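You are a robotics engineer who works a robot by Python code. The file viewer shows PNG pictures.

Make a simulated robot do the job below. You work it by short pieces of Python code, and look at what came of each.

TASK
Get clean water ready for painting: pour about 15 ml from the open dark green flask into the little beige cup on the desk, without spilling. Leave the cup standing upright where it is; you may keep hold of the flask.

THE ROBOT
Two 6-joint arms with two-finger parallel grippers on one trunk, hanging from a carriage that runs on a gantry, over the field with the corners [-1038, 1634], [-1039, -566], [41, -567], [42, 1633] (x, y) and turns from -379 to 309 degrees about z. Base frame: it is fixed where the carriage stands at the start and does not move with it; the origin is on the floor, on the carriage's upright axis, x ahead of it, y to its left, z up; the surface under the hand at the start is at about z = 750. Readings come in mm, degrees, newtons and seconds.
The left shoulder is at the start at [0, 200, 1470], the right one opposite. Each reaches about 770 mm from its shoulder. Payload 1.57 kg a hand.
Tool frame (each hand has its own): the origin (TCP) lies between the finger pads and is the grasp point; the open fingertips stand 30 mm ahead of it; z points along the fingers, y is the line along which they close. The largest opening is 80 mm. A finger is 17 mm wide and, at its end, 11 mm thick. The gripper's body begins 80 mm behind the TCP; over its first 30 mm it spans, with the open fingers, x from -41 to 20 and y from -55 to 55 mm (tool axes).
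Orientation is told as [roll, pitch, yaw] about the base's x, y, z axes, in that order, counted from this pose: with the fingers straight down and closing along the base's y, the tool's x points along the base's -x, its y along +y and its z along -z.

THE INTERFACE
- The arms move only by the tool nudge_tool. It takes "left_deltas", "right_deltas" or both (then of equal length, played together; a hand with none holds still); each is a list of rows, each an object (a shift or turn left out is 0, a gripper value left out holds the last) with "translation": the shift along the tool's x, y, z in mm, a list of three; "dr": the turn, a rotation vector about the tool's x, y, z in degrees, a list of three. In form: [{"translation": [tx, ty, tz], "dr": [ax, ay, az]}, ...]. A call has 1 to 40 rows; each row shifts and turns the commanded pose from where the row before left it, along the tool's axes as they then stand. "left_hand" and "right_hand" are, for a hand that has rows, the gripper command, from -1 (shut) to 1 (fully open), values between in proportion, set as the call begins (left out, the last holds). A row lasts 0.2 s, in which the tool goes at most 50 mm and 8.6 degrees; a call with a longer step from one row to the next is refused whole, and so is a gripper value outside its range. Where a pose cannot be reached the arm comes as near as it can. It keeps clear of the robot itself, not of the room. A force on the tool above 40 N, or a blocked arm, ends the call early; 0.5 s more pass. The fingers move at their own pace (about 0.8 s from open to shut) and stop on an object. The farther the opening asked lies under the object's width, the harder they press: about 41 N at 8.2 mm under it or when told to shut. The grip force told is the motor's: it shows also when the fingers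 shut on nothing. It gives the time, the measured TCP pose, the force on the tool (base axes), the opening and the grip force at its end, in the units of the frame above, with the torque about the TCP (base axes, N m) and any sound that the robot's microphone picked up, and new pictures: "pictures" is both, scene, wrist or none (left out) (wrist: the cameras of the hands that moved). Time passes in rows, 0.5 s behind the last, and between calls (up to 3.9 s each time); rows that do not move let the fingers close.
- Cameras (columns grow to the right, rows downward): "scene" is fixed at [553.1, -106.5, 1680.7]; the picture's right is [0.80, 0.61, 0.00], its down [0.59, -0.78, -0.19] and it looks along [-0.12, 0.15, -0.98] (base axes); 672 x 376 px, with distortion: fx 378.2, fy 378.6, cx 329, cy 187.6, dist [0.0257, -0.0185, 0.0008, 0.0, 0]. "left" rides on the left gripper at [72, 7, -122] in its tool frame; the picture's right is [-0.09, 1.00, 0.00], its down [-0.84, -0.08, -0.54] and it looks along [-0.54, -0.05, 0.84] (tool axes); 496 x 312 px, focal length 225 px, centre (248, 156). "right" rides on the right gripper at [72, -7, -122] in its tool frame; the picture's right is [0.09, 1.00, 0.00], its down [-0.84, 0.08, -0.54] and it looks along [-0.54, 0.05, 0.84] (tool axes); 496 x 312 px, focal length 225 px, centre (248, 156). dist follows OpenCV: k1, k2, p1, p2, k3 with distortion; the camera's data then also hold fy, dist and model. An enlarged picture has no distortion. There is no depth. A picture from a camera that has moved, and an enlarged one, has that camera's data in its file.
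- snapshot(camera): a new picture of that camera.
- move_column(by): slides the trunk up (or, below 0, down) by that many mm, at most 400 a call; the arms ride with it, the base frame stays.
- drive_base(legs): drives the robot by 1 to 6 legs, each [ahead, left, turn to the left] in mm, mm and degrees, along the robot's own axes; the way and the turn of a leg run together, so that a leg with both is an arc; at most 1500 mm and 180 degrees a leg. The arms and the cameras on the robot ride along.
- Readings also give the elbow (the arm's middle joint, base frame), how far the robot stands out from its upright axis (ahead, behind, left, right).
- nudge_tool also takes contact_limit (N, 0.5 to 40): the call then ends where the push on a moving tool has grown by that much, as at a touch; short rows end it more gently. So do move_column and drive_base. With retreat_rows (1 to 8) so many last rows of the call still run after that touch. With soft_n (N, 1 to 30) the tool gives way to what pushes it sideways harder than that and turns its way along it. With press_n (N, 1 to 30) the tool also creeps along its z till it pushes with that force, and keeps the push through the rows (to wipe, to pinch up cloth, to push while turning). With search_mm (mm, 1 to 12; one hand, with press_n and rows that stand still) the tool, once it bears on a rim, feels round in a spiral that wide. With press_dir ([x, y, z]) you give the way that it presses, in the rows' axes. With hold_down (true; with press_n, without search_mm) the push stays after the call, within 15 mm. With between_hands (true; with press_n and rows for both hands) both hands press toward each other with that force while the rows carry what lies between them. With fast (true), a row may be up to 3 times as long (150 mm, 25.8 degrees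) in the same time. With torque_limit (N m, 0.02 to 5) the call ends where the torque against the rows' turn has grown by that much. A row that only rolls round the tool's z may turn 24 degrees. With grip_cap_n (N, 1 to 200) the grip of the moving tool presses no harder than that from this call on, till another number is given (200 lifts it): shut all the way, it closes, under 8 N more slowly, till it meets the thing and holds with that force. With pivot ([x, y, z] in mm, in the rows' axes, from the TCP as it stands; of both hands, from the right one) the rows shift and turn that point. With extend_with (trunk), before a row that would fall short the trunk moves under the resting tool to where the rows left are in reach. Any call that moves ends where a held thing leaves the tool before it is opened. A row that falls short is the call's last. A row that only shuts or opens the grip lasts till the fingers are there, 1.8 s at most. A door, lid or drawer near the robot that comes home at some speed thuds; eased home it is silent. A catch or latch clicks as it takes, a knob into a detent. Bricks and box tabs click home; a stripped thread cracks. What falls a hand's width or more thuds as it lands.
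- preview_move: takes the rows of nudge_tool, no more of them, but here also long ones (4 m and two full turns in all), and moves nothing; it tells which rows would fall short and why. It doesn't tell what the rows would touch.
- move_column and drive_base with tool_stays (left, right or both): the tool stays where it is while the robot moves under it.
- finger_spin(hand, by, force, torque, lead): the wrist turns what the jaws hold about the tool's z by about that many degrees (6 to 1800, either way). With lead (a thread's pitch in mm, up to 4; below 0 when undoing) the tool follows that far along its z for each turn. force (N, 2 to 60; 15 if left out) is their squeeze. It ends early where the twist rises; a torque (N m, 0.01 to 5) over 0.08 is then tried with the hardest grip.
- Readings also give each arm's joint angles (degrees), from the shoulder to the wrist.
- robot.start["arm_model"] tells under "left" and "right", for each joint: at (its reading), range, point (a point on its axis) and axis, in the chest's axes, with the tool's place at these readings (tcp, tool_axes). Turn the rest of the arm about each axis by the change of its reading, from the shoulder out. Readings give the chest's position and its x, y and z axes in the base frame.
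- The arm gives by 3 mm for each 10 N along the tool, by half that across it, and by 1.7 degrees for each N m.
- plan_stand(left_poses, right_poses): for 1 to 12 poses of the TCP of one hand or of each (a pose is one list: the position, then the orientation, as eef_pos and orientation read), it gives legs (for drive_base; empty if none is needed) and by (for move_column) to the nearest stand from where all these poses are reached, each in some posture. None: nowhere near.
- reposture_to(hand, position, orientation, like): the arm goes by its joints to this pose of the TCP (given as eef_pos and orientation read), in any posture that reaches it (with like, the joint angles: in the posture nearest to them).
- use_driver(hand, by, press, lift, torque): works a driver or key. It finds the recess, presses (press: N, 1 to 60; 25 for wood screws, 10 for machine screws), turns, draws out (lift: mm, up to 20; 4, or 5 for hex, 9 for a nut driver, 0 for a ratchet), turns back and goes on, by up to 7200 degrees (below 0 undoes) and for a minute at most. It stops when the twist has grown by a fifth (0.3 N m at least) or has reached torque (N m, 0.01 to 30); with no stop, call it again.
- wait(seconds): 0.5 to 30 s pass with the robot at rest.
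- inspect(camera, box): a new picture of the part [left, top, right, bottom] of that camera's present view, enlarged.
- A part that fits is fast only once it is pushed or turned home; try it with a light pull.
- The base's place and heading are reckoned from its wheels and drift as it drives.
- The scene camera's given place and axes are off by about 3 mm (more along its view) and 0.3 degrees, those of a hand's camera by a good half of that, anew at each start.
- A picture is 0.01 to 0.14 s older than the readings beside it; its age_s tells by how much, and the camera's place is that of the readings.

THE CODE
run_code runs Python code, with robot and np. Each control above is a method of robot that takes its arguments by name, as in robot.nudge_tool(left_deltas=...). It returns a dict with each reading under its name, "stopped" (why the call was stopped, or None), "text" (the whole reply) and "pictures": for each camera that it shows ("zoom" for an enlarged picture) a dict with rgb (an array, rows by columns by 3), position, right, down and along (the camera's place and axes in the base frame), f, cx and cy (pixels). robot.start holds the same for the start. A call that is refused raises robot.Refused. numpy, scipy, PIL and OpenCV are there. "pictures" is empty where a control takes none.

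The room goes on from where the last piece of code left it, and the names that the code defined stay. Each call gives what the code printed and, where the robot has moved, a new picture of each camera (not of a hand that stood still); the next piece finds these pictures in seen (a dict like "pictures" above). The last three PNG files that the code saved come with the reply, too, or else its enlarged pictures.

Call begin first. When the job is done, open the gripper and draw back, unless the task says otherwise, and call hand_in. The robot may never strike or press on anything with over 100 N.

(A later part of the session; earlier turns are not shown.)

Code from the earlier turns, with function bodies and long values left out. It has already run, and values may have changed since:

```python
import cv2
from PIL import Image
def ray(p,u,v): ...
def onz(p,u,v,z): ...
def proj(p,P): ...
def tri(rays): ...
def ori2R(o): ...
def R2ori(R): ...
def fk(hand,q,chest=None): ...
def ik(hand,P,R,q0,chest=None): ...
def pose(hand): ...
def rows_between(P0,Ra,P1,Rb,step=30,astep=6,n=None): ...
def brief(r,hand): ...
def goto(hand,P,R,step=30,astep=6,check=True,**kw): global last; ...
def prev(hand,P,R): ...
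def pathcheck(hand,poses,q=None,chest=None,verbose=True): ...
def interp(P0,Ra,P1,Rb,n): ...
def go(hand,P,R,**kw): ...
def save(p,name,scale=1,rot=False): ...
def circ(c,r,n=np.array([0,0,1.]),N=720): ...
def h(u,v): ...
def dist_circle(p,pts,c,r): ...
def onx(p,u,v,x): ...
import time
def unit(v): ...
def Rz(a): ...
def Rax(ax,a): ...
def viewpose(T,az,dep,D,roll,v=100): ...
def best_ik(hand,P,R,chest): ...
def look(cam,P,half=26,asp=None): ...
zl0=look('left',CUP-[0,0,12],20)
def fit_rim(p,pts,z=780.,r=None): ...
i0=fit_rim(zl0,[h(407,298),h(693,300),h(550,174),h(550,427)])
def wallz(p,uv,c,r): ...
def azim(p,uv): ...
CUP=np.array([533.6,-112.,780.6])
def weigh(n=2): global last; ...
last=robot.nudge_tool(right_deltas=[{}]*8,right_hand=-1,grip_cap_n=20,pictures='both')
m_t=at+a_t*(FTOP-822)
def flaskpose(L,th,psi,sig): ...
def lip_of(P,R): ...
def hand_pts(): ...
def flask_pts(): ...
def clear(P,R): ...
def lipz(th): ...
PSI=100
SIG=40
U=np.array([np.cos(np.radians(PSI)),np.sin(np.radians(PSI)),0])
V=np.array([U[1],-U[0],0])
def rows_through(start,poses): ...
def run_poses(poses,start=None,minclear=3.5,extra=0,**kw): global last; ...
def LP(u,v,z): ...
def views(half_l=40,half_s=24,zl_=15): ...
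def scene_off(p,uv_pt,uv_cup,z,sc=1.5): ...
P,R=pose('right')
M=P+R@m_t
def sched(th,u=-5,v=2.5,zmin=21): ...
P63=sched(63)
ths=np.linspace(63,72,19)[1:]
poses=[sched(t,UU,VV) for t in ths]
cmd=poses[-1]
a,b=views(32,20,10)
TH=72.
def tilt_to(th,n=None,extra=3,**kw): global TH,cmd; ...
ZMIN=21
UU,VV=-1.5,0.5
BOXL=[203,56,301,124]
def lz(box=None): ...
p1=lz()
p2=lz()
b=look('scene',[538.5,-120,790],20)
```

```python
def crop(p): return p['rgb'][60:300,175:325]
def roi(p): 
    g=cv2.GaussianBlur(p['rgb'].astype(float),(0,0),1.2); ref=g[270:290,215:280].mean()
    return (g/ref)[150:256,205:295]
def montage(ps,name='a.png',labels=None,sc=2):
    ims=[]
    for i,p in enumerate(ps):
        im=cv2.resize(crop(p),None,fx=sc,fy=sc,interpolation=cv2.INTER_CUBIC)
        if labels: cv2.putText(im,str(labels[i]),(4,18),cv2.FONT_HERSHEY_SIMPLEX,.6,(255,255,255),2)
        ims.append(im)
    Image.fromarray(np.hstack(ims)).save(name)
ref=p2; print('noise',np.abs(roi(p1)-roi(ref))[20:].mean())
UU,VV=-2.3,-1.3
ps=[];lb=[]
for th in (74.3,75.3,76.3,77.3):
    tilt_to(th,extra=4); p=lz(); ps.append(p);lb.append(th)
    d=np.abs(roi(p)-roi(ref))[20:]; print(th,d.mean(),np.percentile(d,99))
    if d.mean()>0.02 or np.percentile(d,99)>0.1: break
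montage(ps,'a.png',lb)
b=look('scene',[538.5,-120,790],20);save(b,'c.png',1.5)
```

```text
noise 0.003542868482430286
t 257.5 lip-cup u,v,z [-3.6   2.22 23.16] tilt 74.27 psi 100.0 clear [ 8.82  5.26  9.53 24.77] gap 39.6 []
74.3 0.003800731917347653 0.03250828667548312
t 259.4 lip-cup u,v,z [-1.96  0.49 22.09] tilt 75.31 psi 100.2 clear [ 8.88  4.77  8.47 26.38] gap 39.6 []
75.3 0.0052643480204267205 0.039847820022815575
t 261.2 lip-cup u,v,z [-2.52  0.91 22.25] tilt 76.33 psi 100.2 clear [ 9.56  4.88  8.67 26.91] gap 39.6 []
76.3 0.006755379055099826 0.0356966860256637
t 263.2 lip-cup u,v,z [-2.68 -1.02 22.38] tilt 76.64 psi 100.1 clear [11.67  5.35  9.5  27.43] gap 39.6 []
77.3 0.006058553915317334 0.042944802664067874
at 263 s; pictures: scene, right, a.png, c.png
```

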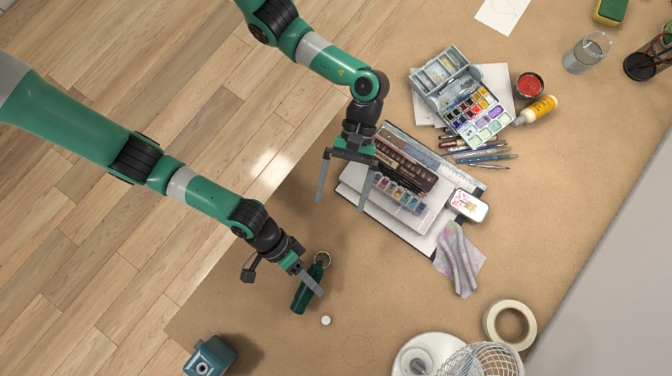

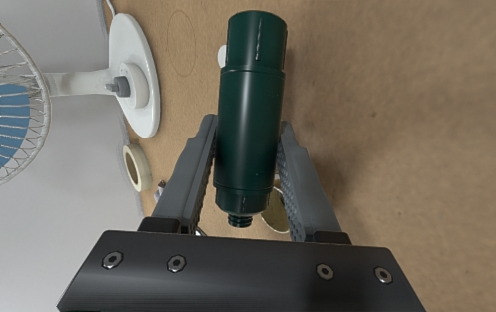

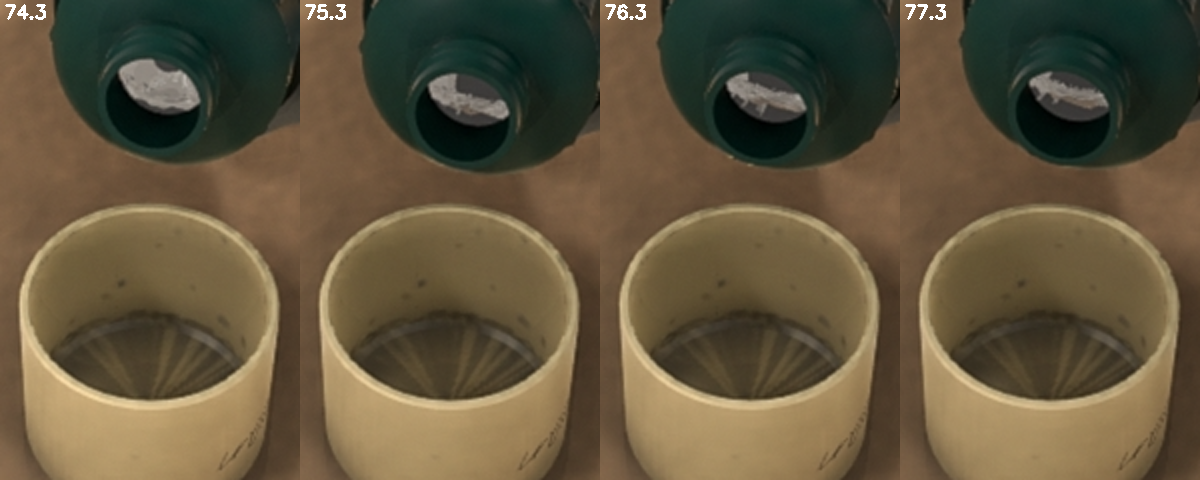

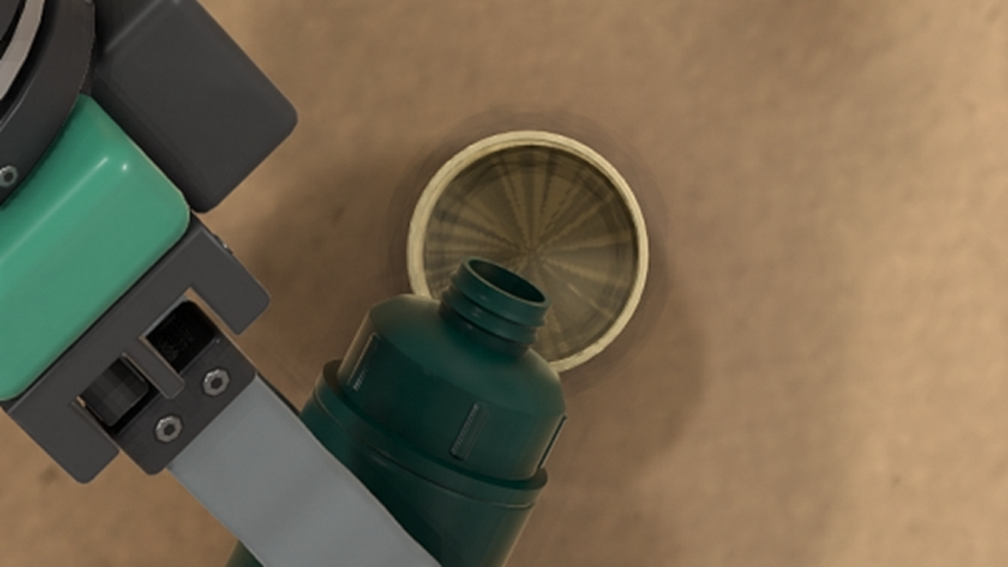

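```python
ref=ps[-1]
UU,VV=-3.2,-0.8
ps=[];lb=[]
for th in (78.3,79.3,80.3,81.3):
    tilt_to(th,extra=4); p=lz(); ps.append(p);lb.append(th)
    d=np.abs(roi(p)-roi(ref))[20:]; print(th,d.mean(),np.percentile(d,99))
    if d.mean()>0.015 or np.percentile(d,99)>0.08: break
montage(ps,'a.png',lb)
b=look('scene',[538.5,-120,790],20);save(b,'c.png',1.5)
```

```text
t 264.9 lip-cup u,v,z [-3.56  1.57 23.83] tilt 77.87 psi 100.2 clear [13.79  5.87 10.34 28.1 ] gap 39.6 []
78.3 0.0050399501108787355 0.03203852164971721
t 266.6 lip-cup u,v,z [-4.61  2.18 21.77] tilt 78.92 psi 100.2 clear [15.92  6.18 11.19 29.08] gap 39.6 []
79.3 0.006642201657546401 0.03647130859314292
t 268.3 lip-cup u,v,z [-3.58  1.33 22.59] tilt 79.87 psi 100.1 clear [18.06  6.5  12.06 29.57] gap 39.6 []
80.3 0.007224968603485778 0.04508393486714616
t 270.0 lip-cup u,v,z [-2.67  1.44 22.89] tilt 81.07 psi 100.2 clear [20.21  6.84 12.93 30.04] gap 39.6 []
81.3 0.007960595851214659 0.06177218372085172
at 271 s; pictures: scene, right, a.png, c.png
```

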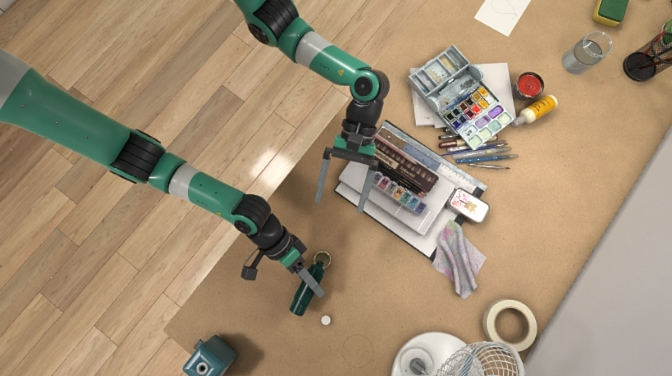

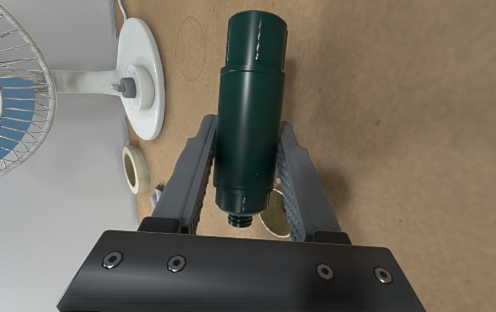

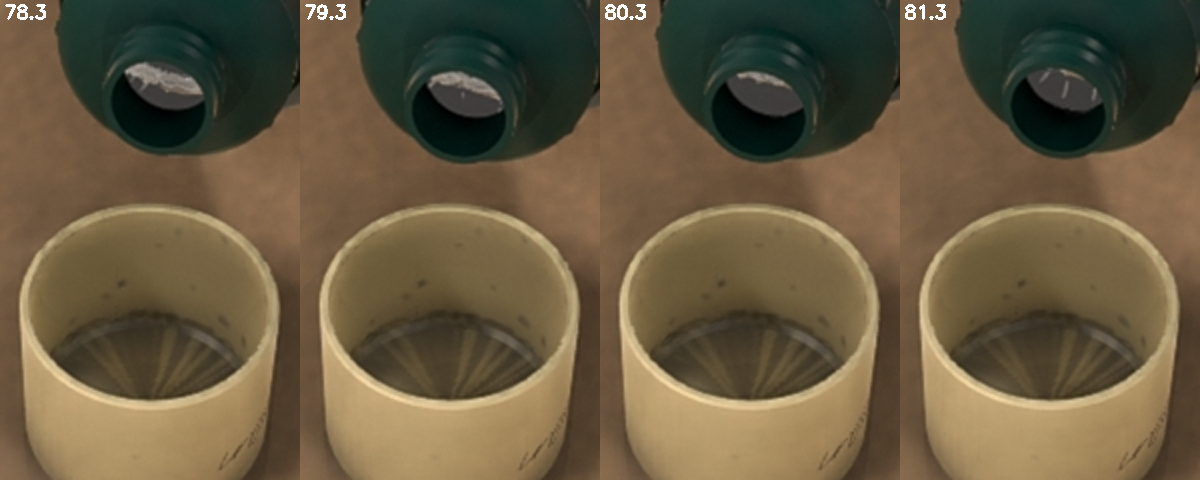

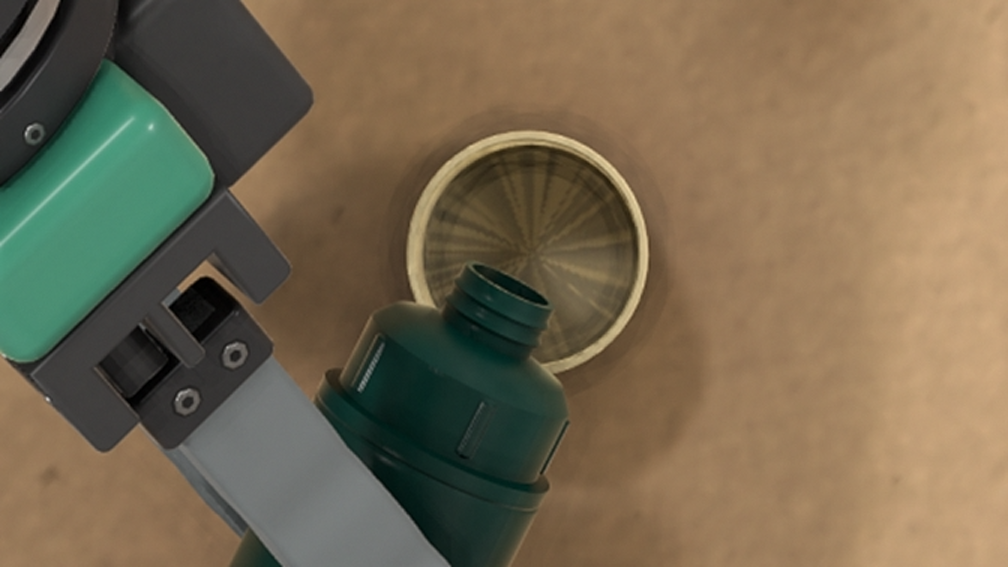

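```python
ref=ps[-1]; ref_dry=ref
ZMIN=19
ps=[];lb=[]
for th in (82.1,82.9,83.7,84.5):
    tilt_to(th,extra=5); p=lz(); ps.append(p);lb.append(th)
    d=np.abs(roi(p)-roi(ref))[20:]; print(th,d.mean(),np.percentile(d,99))
    if d.mean()>0.015 or np.percentile(d,99)>0.08: break
montage(ps,'a.png',lb)
b=look('scene',[538.5,-120,790],20);save(b,'c.png',1.5)
```

```text
t 272.4 lip-cup u,v,z [-3.82  0.23 22.04] tilt 81.76 psi 100.2 clear [21.56  5.42 12.31 30.48] gap 39.6 []
82.1 0.00335682115806626 0.021340149650517046
t 274.3 lip-cup u,v,z [-3.51  0.27 20.59] tilt 82.77 psi 100.1 clear [22.    5.49 12.49 30.85] gap 39.6 []
82.9 0.004268297844311942 0.03450814382122966
t 276.2 lip-cup u,v,z [-5.44  2.21 22.06] tilt 83.37 psi 100.2 clear [23.74  5.79 13.22 31.2 ] gap 39.6 []
83.7 0.004677736041583753 0.026270553092532005
t 278.1 lip-cup u,v,z [-3.67  1.89 19.79] tilt 84.32 psi 100.2 clear [25.48  6.09 13.95 31.55] gap 39.6 []
84.5 0.0041865363248944 0.03398998942801446
at 278 s; pictures: scene, right, a.png, c.png
```

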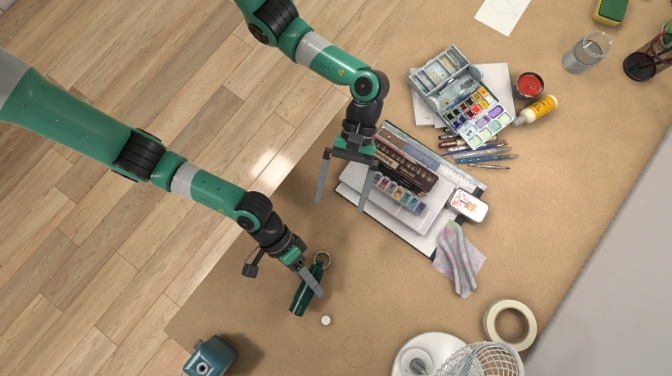

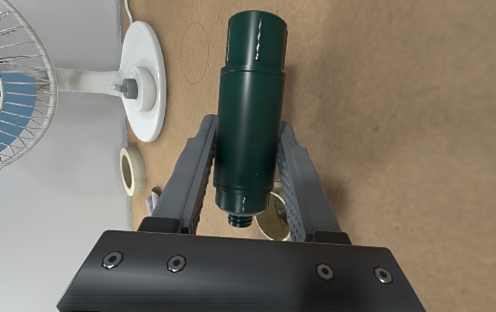

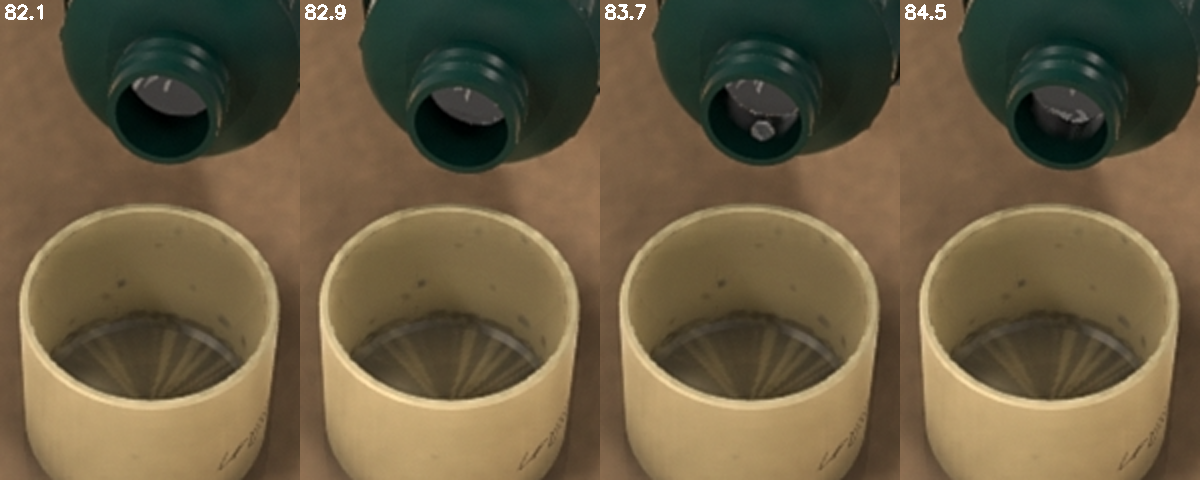

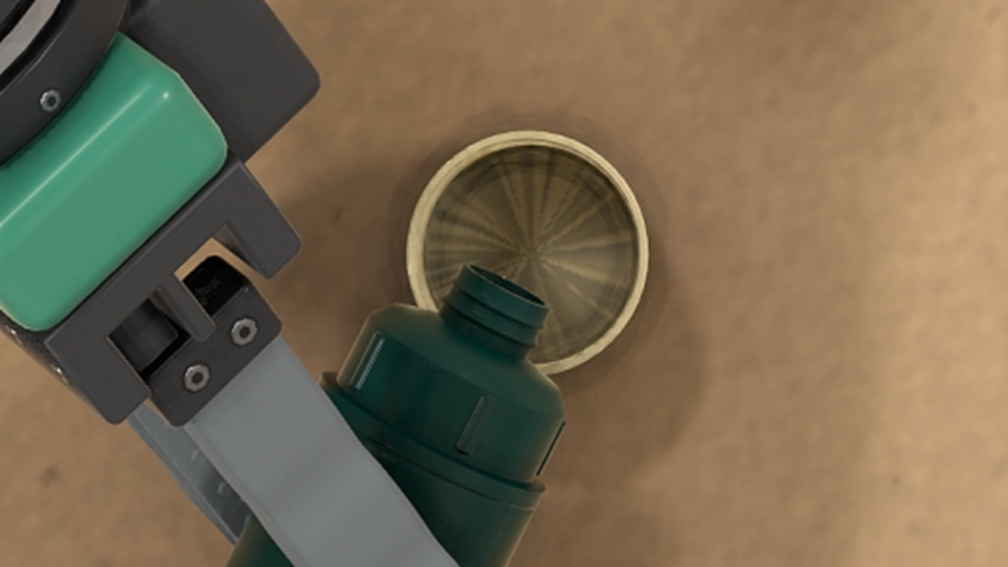

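```python
ref=ps[-1]; ref_dry=ref; b_dry=b
ps=[];lb=[]
for th in (85.1,85.7,86.3,86.9):
    tilt_to(th,extra=4); p=lz(); ps.append(p);lb.append(th)
    d=np.abs(roi(p)-roi(ref))[20:]; print(th,d.mean(),np.percentile(d,99))
    if d.mean()>0.012 or np.percentile(d,99)>0.07: break
montage(ps,'a.png',lb)
b=look('scene',[538.5,-120,790],20);save(b,'c.png',1.5)
save(lz([196,66,310,138]),'b.png',2)
```

```text
t 279.6 lip-cup u,v,z [-3.45  1.94 19.75] tilt 84.89 psi 100.2 clear [27.23  6.39 14.69 31.89] gap 39.6 []
85.1 0.058526309405112484 0.606159606356221
at 280 s; pictures: scene, a.png, c.png, b.png
```

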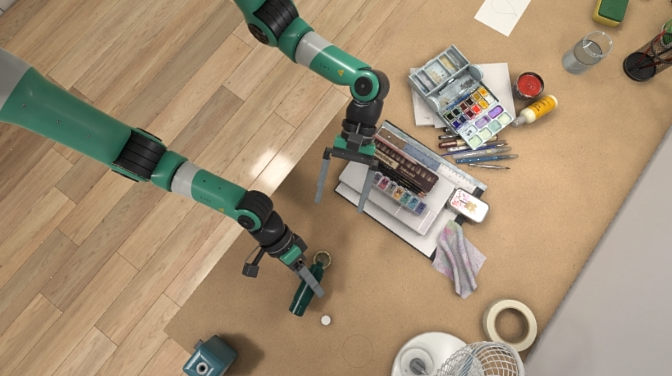

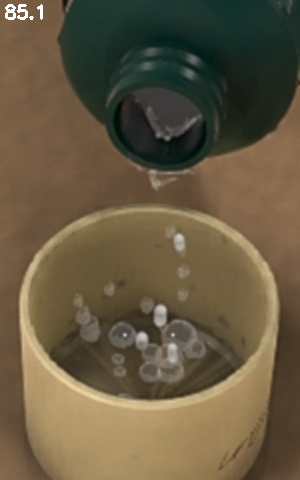

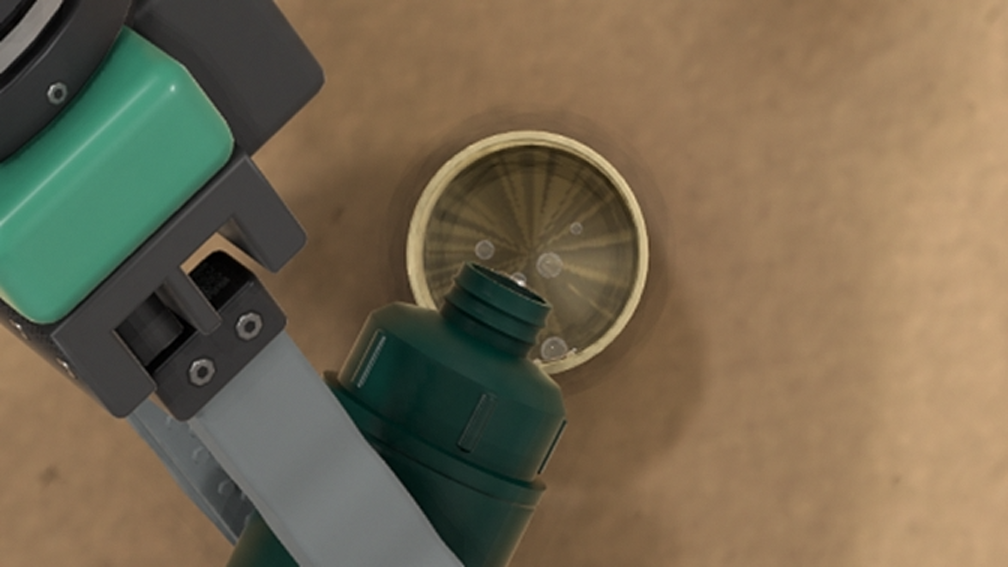

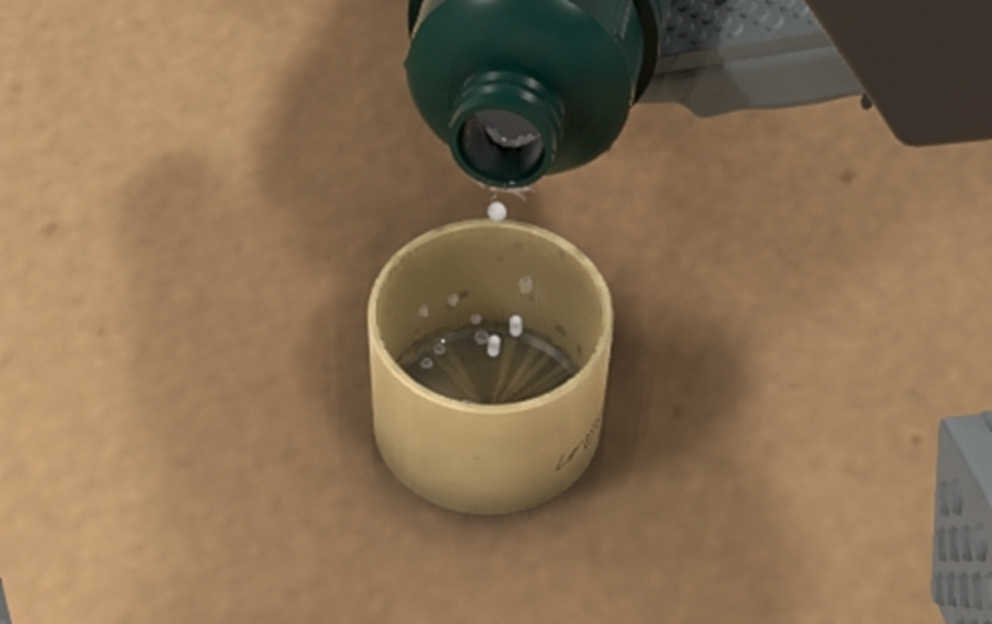

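```python
ps=[lz()];lb=['now']
for w in (1,2,3):
    last=robot.wait(seconds=w); ps.append(lz()); lb.append(last['t'])
montage(ps,'a.png',lb)
b=look('scene',[538.5,-120,790],20);save(b,'c.png',1.5)
save(lz([196,66,310,138]),'b.png',2)
```

```text
at 290 s; pictures: scene, a.png, c.png, b.png
```

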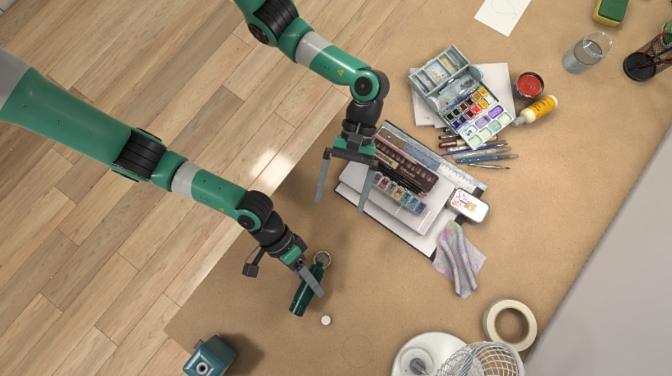

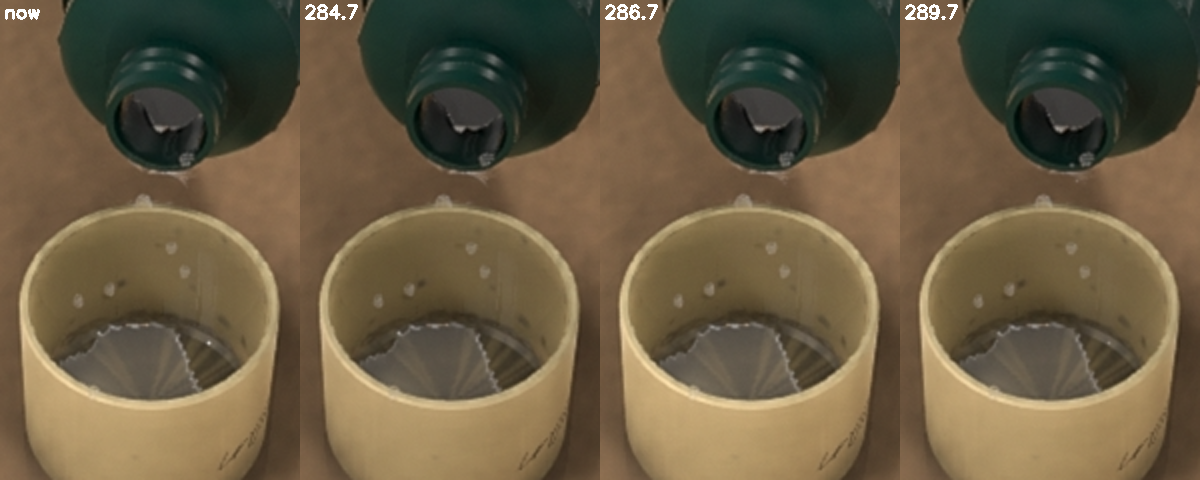

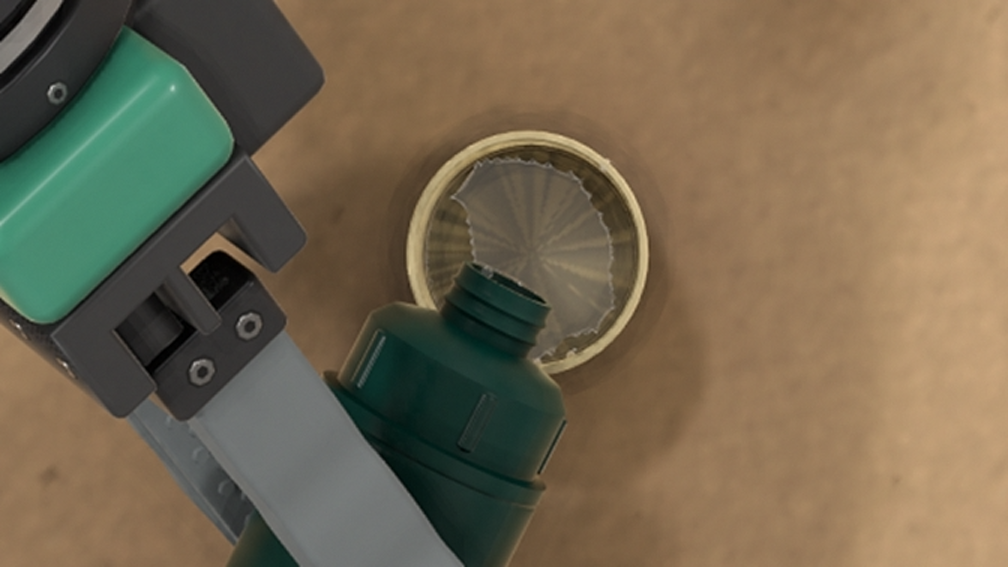

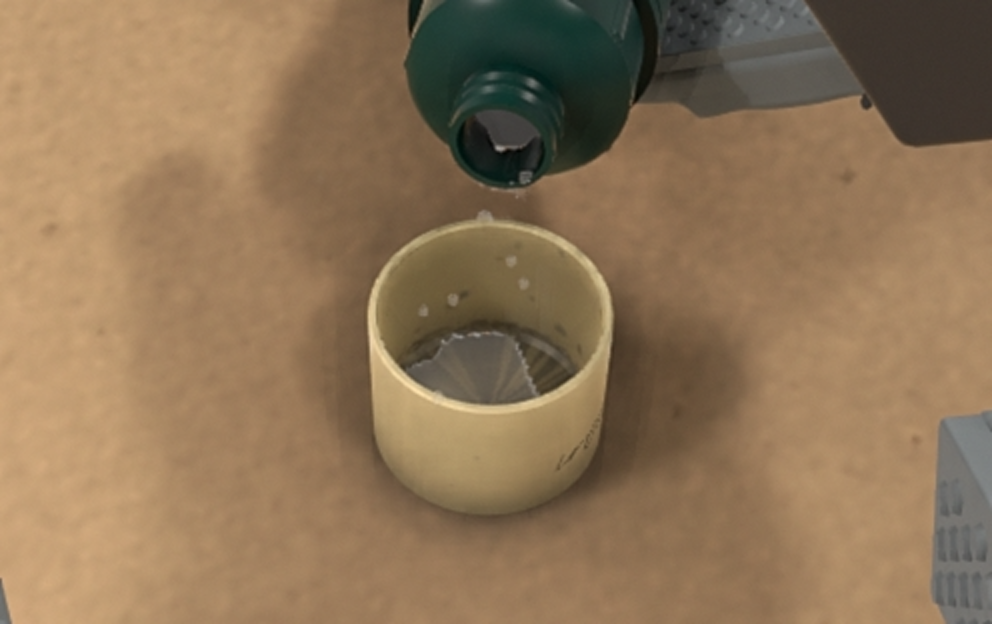

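```python
p=lz([196,66,310,138])
cc=onz(p,*h(490,315),780.6)
rim=fit_rim(p,[h(368,314),h(613,318),h(490,219),h(490,414)],780.6);print(rim)
o,d=ray(p,*h(502,146))
c3=np.r_[rim[0][:2],780.6]
uv=scene_off(b,(508,288),(528,253),808);print('mouth u,v',uv)
t=(uv[0]-(o-c3)@U)/(d@U); Mo=o+t*d-c3; print('mouth from left cam',Mo@U,Mo@V,Mo[2],'lip z',Mo[2]-7.5)
for z in (19,18,17,16):
    print(z,clear(*sched(86,0.3,-0.8,z)),clear(*sched(89,0.3,-0.8,z)))
```

```text
(array([ 530.34, -111.08,   19.61]), array([-0.04, -0.04,  0.04,  0.04]))
mouth u,v [-6.18  0.17]
mouth from left cam -6.184640992663316 0.11605416232942384 30.389285331428255 lip z 22.889285331428255
19 [29.78  6.55 15.91 29.14] [34.98  7.57 18.78 30.28]
18 [28.78  5.55 14.91 29.14] [33.98  6.57 17.78 30.28]
17 [27.78  4.55 13.91 29.14] [32.98  5.57 16.78 30.28]
16 [26.78  3.55 12.91 29.14] [31.98  4.57 15.78 30.28]
at 290 s; pictures: 135_zoom.png
```

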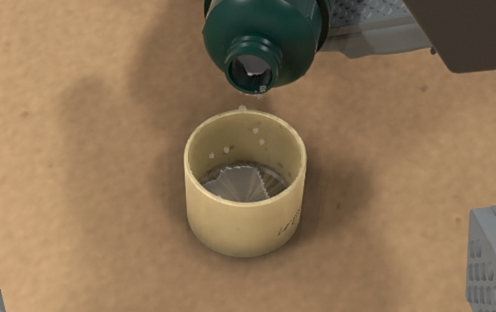

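```python
UU,VV,ZMIN=0.3,-0.8,15.2
tilt_to(85.1,n=8,extra=2,minclear=2)
ps=[lz()];lb=['moved']
tilt_to(86.4,n=6,extra=0,minclear=2)
ps.append(lz());lb.append(last['t'])
b1=look('scene',[538.5,-120,790],20)
for w in (1.5,4):
    last=robot.wait(seconds=w); ps.append(lz()); lb.append(last['t'])
montage(ps,'a.png',lb)
b=look('scene',[538.5,-120,790],20);save(np.hstack([b1['rgb'][:,160:520],b['rgb'][:,160:520]]),'c.png',1.5)
BOX2=[196,66,310,138]
p=lz(BOX2);save(p,'b.png',2)
```

```text
t 291.7 lip-cup u,v,z [-0.85  0.47 16.35] tilt 84.89 psi 100.2 clear [24.31  2.45 11.26 28.78] gap 39.6 []
t 293.5 lip-cup u,v,z [ 0.75  1.42 17.68] tilt 85.96 psi 100.3 clear [24.78  2.52 11.46 28.87] gap 39.6 []
at 300 s; pictures: scene, right, a.png, c.png, b.png
```

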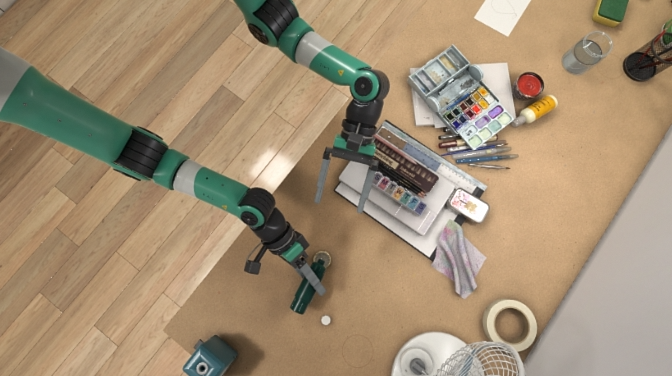

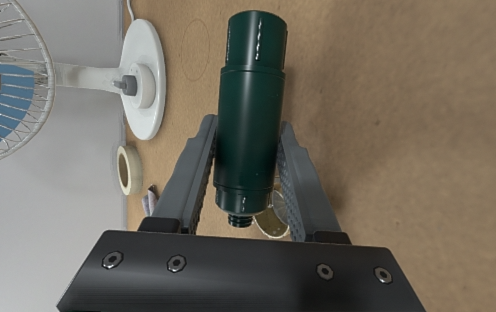

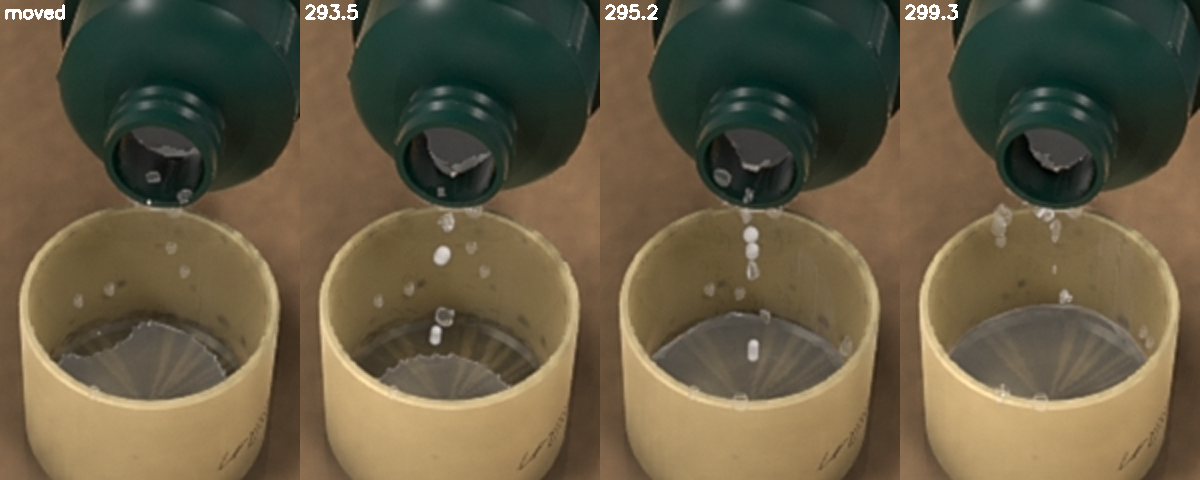

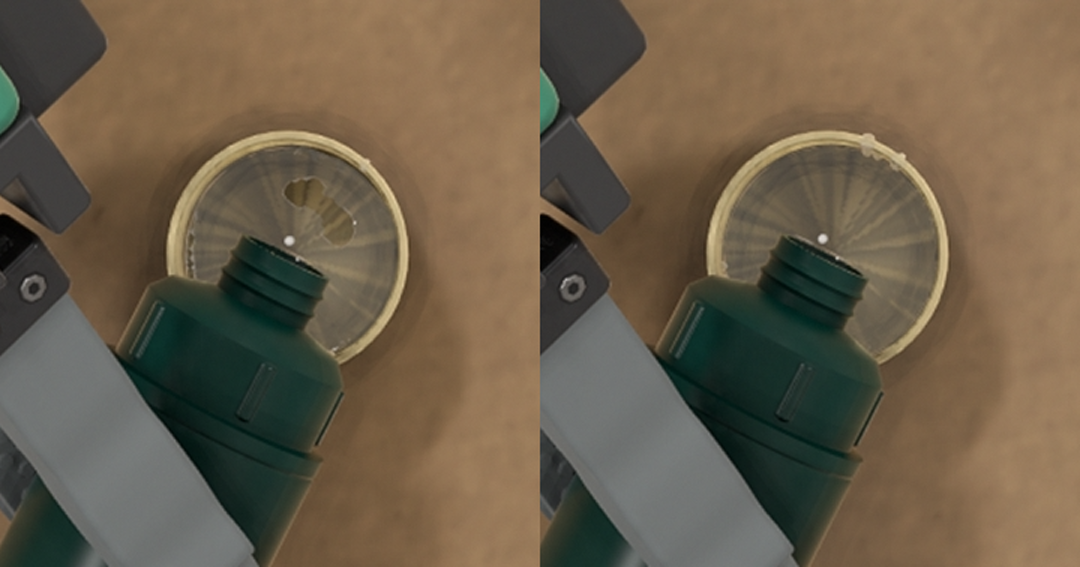

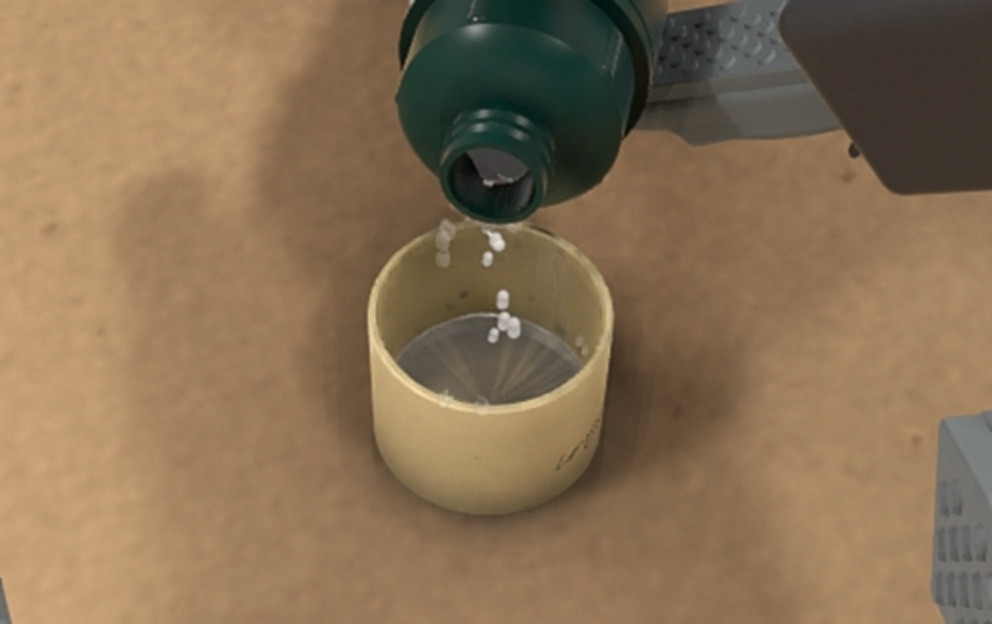

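```python
BOXC=[211,75,294,127]
def level(p,show=None):
    # rim fixed in the left camera's own frame
    c=RIMC; az=np.arctan2(*(c[:2]-p['position'][:2])[::-1])
    ds=np.arange(-2,32,.1); prof=[]
    g=p['rgb'].astype(np.float32)
    for da in np.radians(np.arange(-42,43,2)):
        W=np.c_[np.full(len(ds),c[0]+RIN*np.cos(az+da)),np.full(len(ds),c[1]+RIN*np.sin(az+da)),c[2]-ds]
        q=proj(p,W).astype(np.float32)
        prof.append(cv2.remap(g,q[:,0][None],q[:,1][None],cv2.INTER_LINEAR)[0])
    prof=np.array(prof); m=np.median(prof,0); s=m[:,2]/m[:,1]
    from scipy.ndimage import gaussian_filter1d as gf
    gr=np.gradient(gf(s,3)); gr[ds<4]=0; dd=ds[np.argmax(gr)]
    if show: save(np.clip(prof.transpose(1,0,2).repeat(8,1)*1.5,0,255).astype(np.uint8),show,2)
    return dd,(DEPTH-dd)*np.pi*RIN**2/1000
DEPTH=28.2;RIN=18.0
p=lz(BOXC)
RIMC=np.r_[rim[0][:2],780.6]
im=cv2.resize(p['rgb'],None,fx=2,fy=2,interpolation=cv2.INTER_CUBIC)
dd,vol=level(p,'b.png');print(dd,vol)
def overlay(p,deps):
    im=cv2.resize(p['rgb'],None,fx=2,fy=2,interpolation=cv2.INTER_CUBIC)
    for dep,col in deps:
        for q in proj(p,circ(RIMC-[0,0,dep],RIN,N=48)): cv2.circle(im,(int(round(q[0]*2+.5)),int(round(q[1]*2+.5))),1,col,-1)
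    return im
save(overlay(p,[(0,(255,0,0)),(dd,(0,255,255)),(DEPTH-14.7,(0,255,0))]),'a.png')
print(robot.wait(seconds=.5)['t'])
```

```text
19.90000000000002 8.448370964033652
305.6
at 306 s; pictures: scene, b.png, a.png
```

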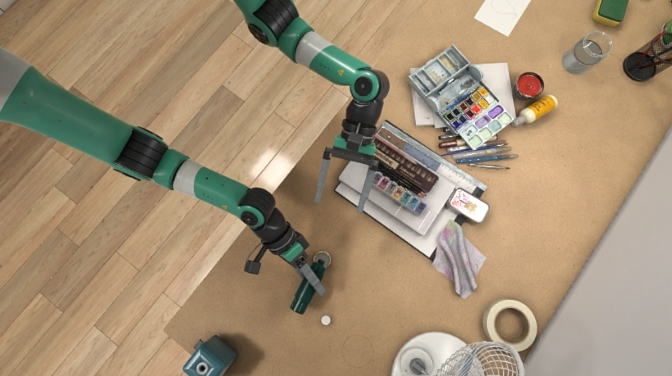

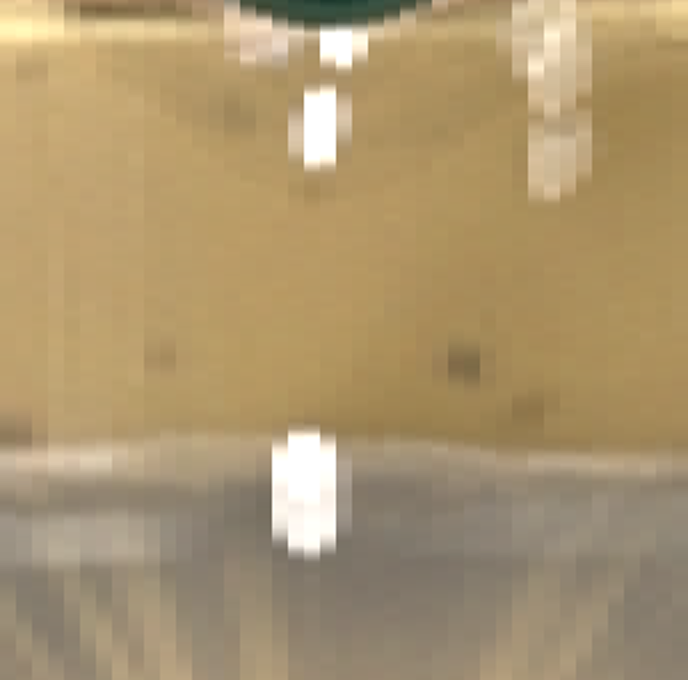

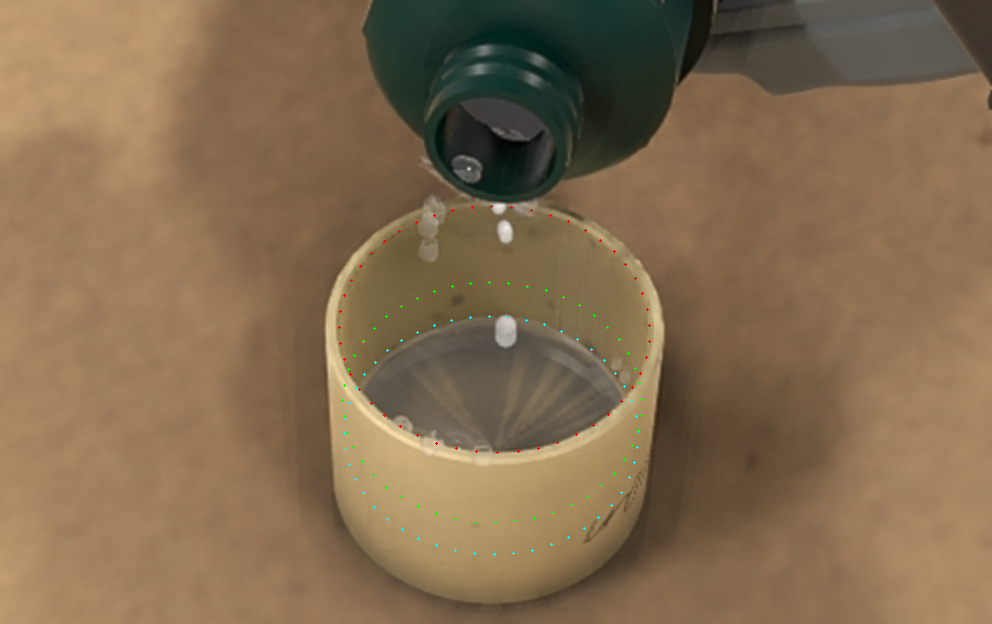

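```python
ps=[];lb=[];hist=[]
for i in range(6):
    p=lz(BOXC); dd,vol=level(p); ps.append(p); lb.append(f'{dd:.1f}'); print(last['t'],round(dd,1),round(vol,1))
    if vol>13.5:
        tilt_to(TH-3,n=3,minclear=1); break
    last=robot.wait(seconds=3)
def mont2(ps,lb,name='a.png'):
    ims=[]
    for p,l in zip(ps,lb):
        im=np.ascontiguousarray(p['rgb'][30:300,150:345]); cv2.putText(im,str(l),(4,18),cv2.FONT_HERSHEY_SIMPLEX,.6,(255,255,255),2); ims.append(im)
    save(np.hstack(ims),name,1.2 if len(ps)>4 else 1.6)
mont2(ps,lb)
```

```text
299.3 19.3 9.1
308.6 19.1 9.3
311.6 19.1 9.3
314.6 19.2 9.2
317.6 19.1 9.3
320.6 19.2 9.2
at 324 s; pictures: scene, a.png
```

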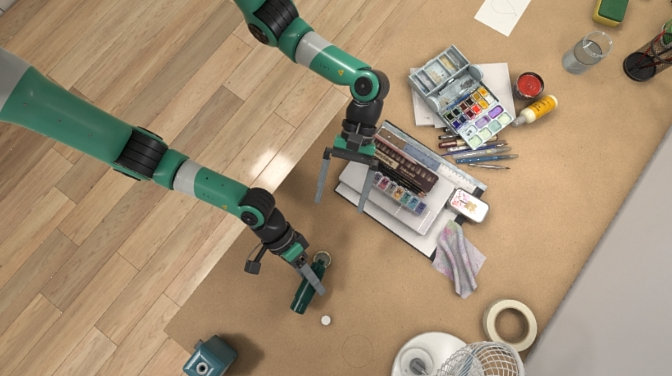

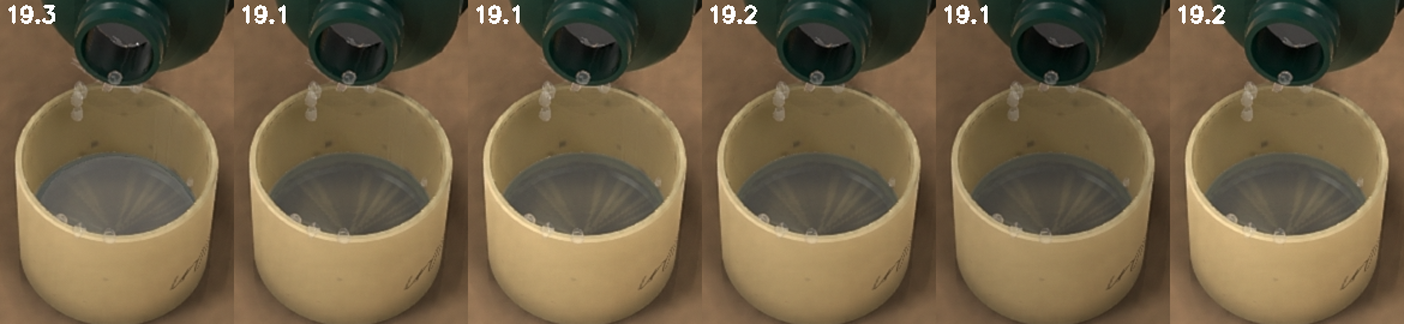

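```python
def ov(p,c,deps,sc=4,win=None,r=18.03):
    im=cv2.resize(np.clip(p['rgb']*1.35,0,255).astype(np.uint8),None,fx=sc,fy=sc,interpolation=cv2.INTER_CUBIC)
    for dep,col in deps:
        for q in np.r_[proj(p,circ(c-[0,0,dep],r,N=36)),proj(p,[c-[0,0,dep]])]: cv2.circle(im,(int(round((q[0]+.5)*sc-.5)),int(round((q[1]+.5)*sc-.5))),2,col,-1)
    return im[win[1]*sc:win[3]*sc,win[0]*sc:win[2]*sc]
save(ov(zl0,np.r_[i0[0][:2],780],[(0,(255,0,0)),(26,(0,255,255)),(28,(0,255,0)),(30,(255,255,0))],5,(185,70,365,275)),'a.png')
save(np.clip(cv2.resize(zl0['rgb'][70:275,185:365],None,fx=5,fy=5,interpolation=cv2.INTER_CUBIC)*1.6,0,255).astype(np.uint8),'b.png')
t0=time.time(); w_mid=weigh(8); print(time.time()-t0)
print(level(lz(BOXC)))
```

```text
mean force [-0.84 -0.78 -0.75 -0.76 -0.74 -0.74 -0.78 -0.76] [0.01, 0.019, -0.769]
344.72572898864746
(np.float64(19.10000000000002), np.float64(9.262671779844126))
at 564 s; pictures: scene, a.png, b.png
```

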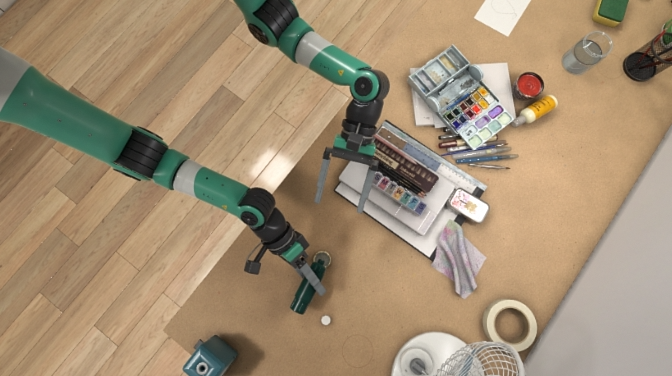

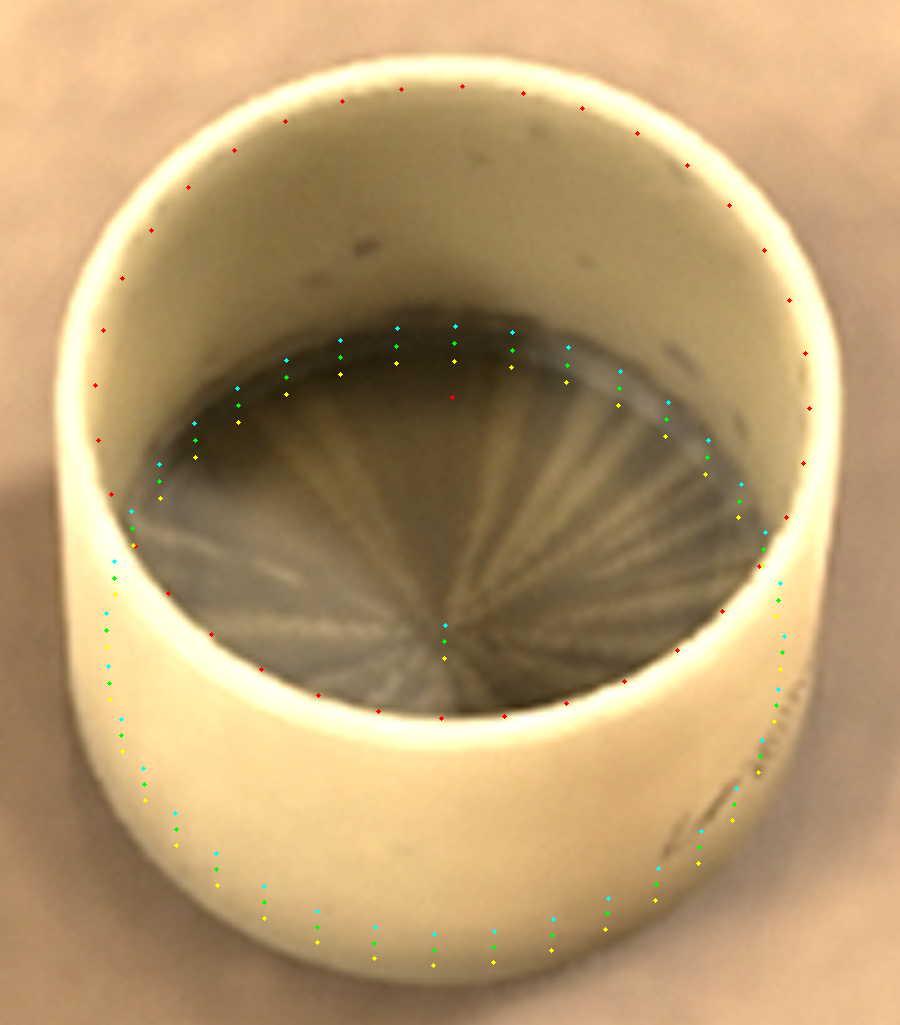

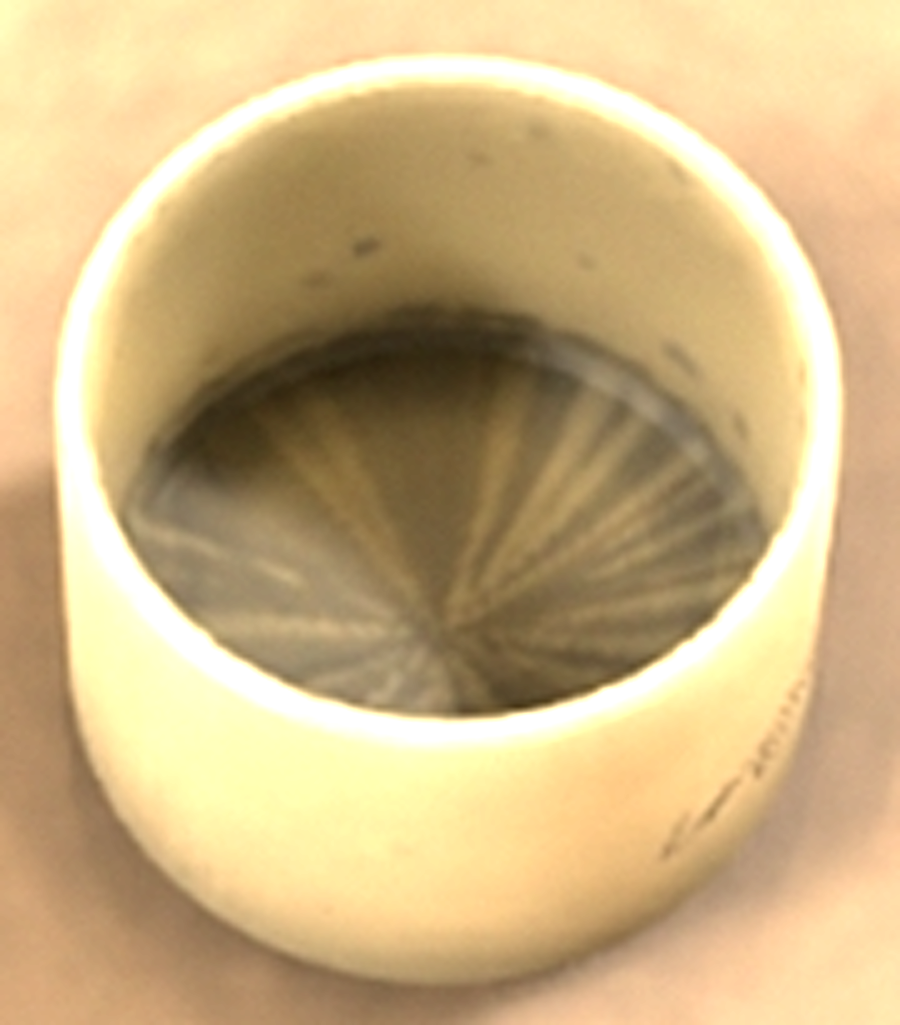

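```python
DEPTH=27.4
p=lz(BOXC); b=look('scene',[538.5,-120,790],20)
save(p,'a.png',2); save(b,'b.png',1.5)
save(lz([165,55,340,165]),'c.png',2)
o,d=ray(p,*h(497,144)); 
for u_ in (-1.,-2.,-3.):
    t=(u_-(o-RIMC)@U)/(d@U); Mo=o+t*d-RIMC; print(u_,'lip z',Mo[2]-7.5,'v',Mo@V)
```

```text
-1.0 lip z 20.883463074399174 v 0.4272972370631623
-2.0 lip z 19.80039166448205 v 0.6080176458940916
-3.0 lip z 18.71732025456504 v 0.788738054724919
at 564 s; pictures: a.png, b.png, c.png
```

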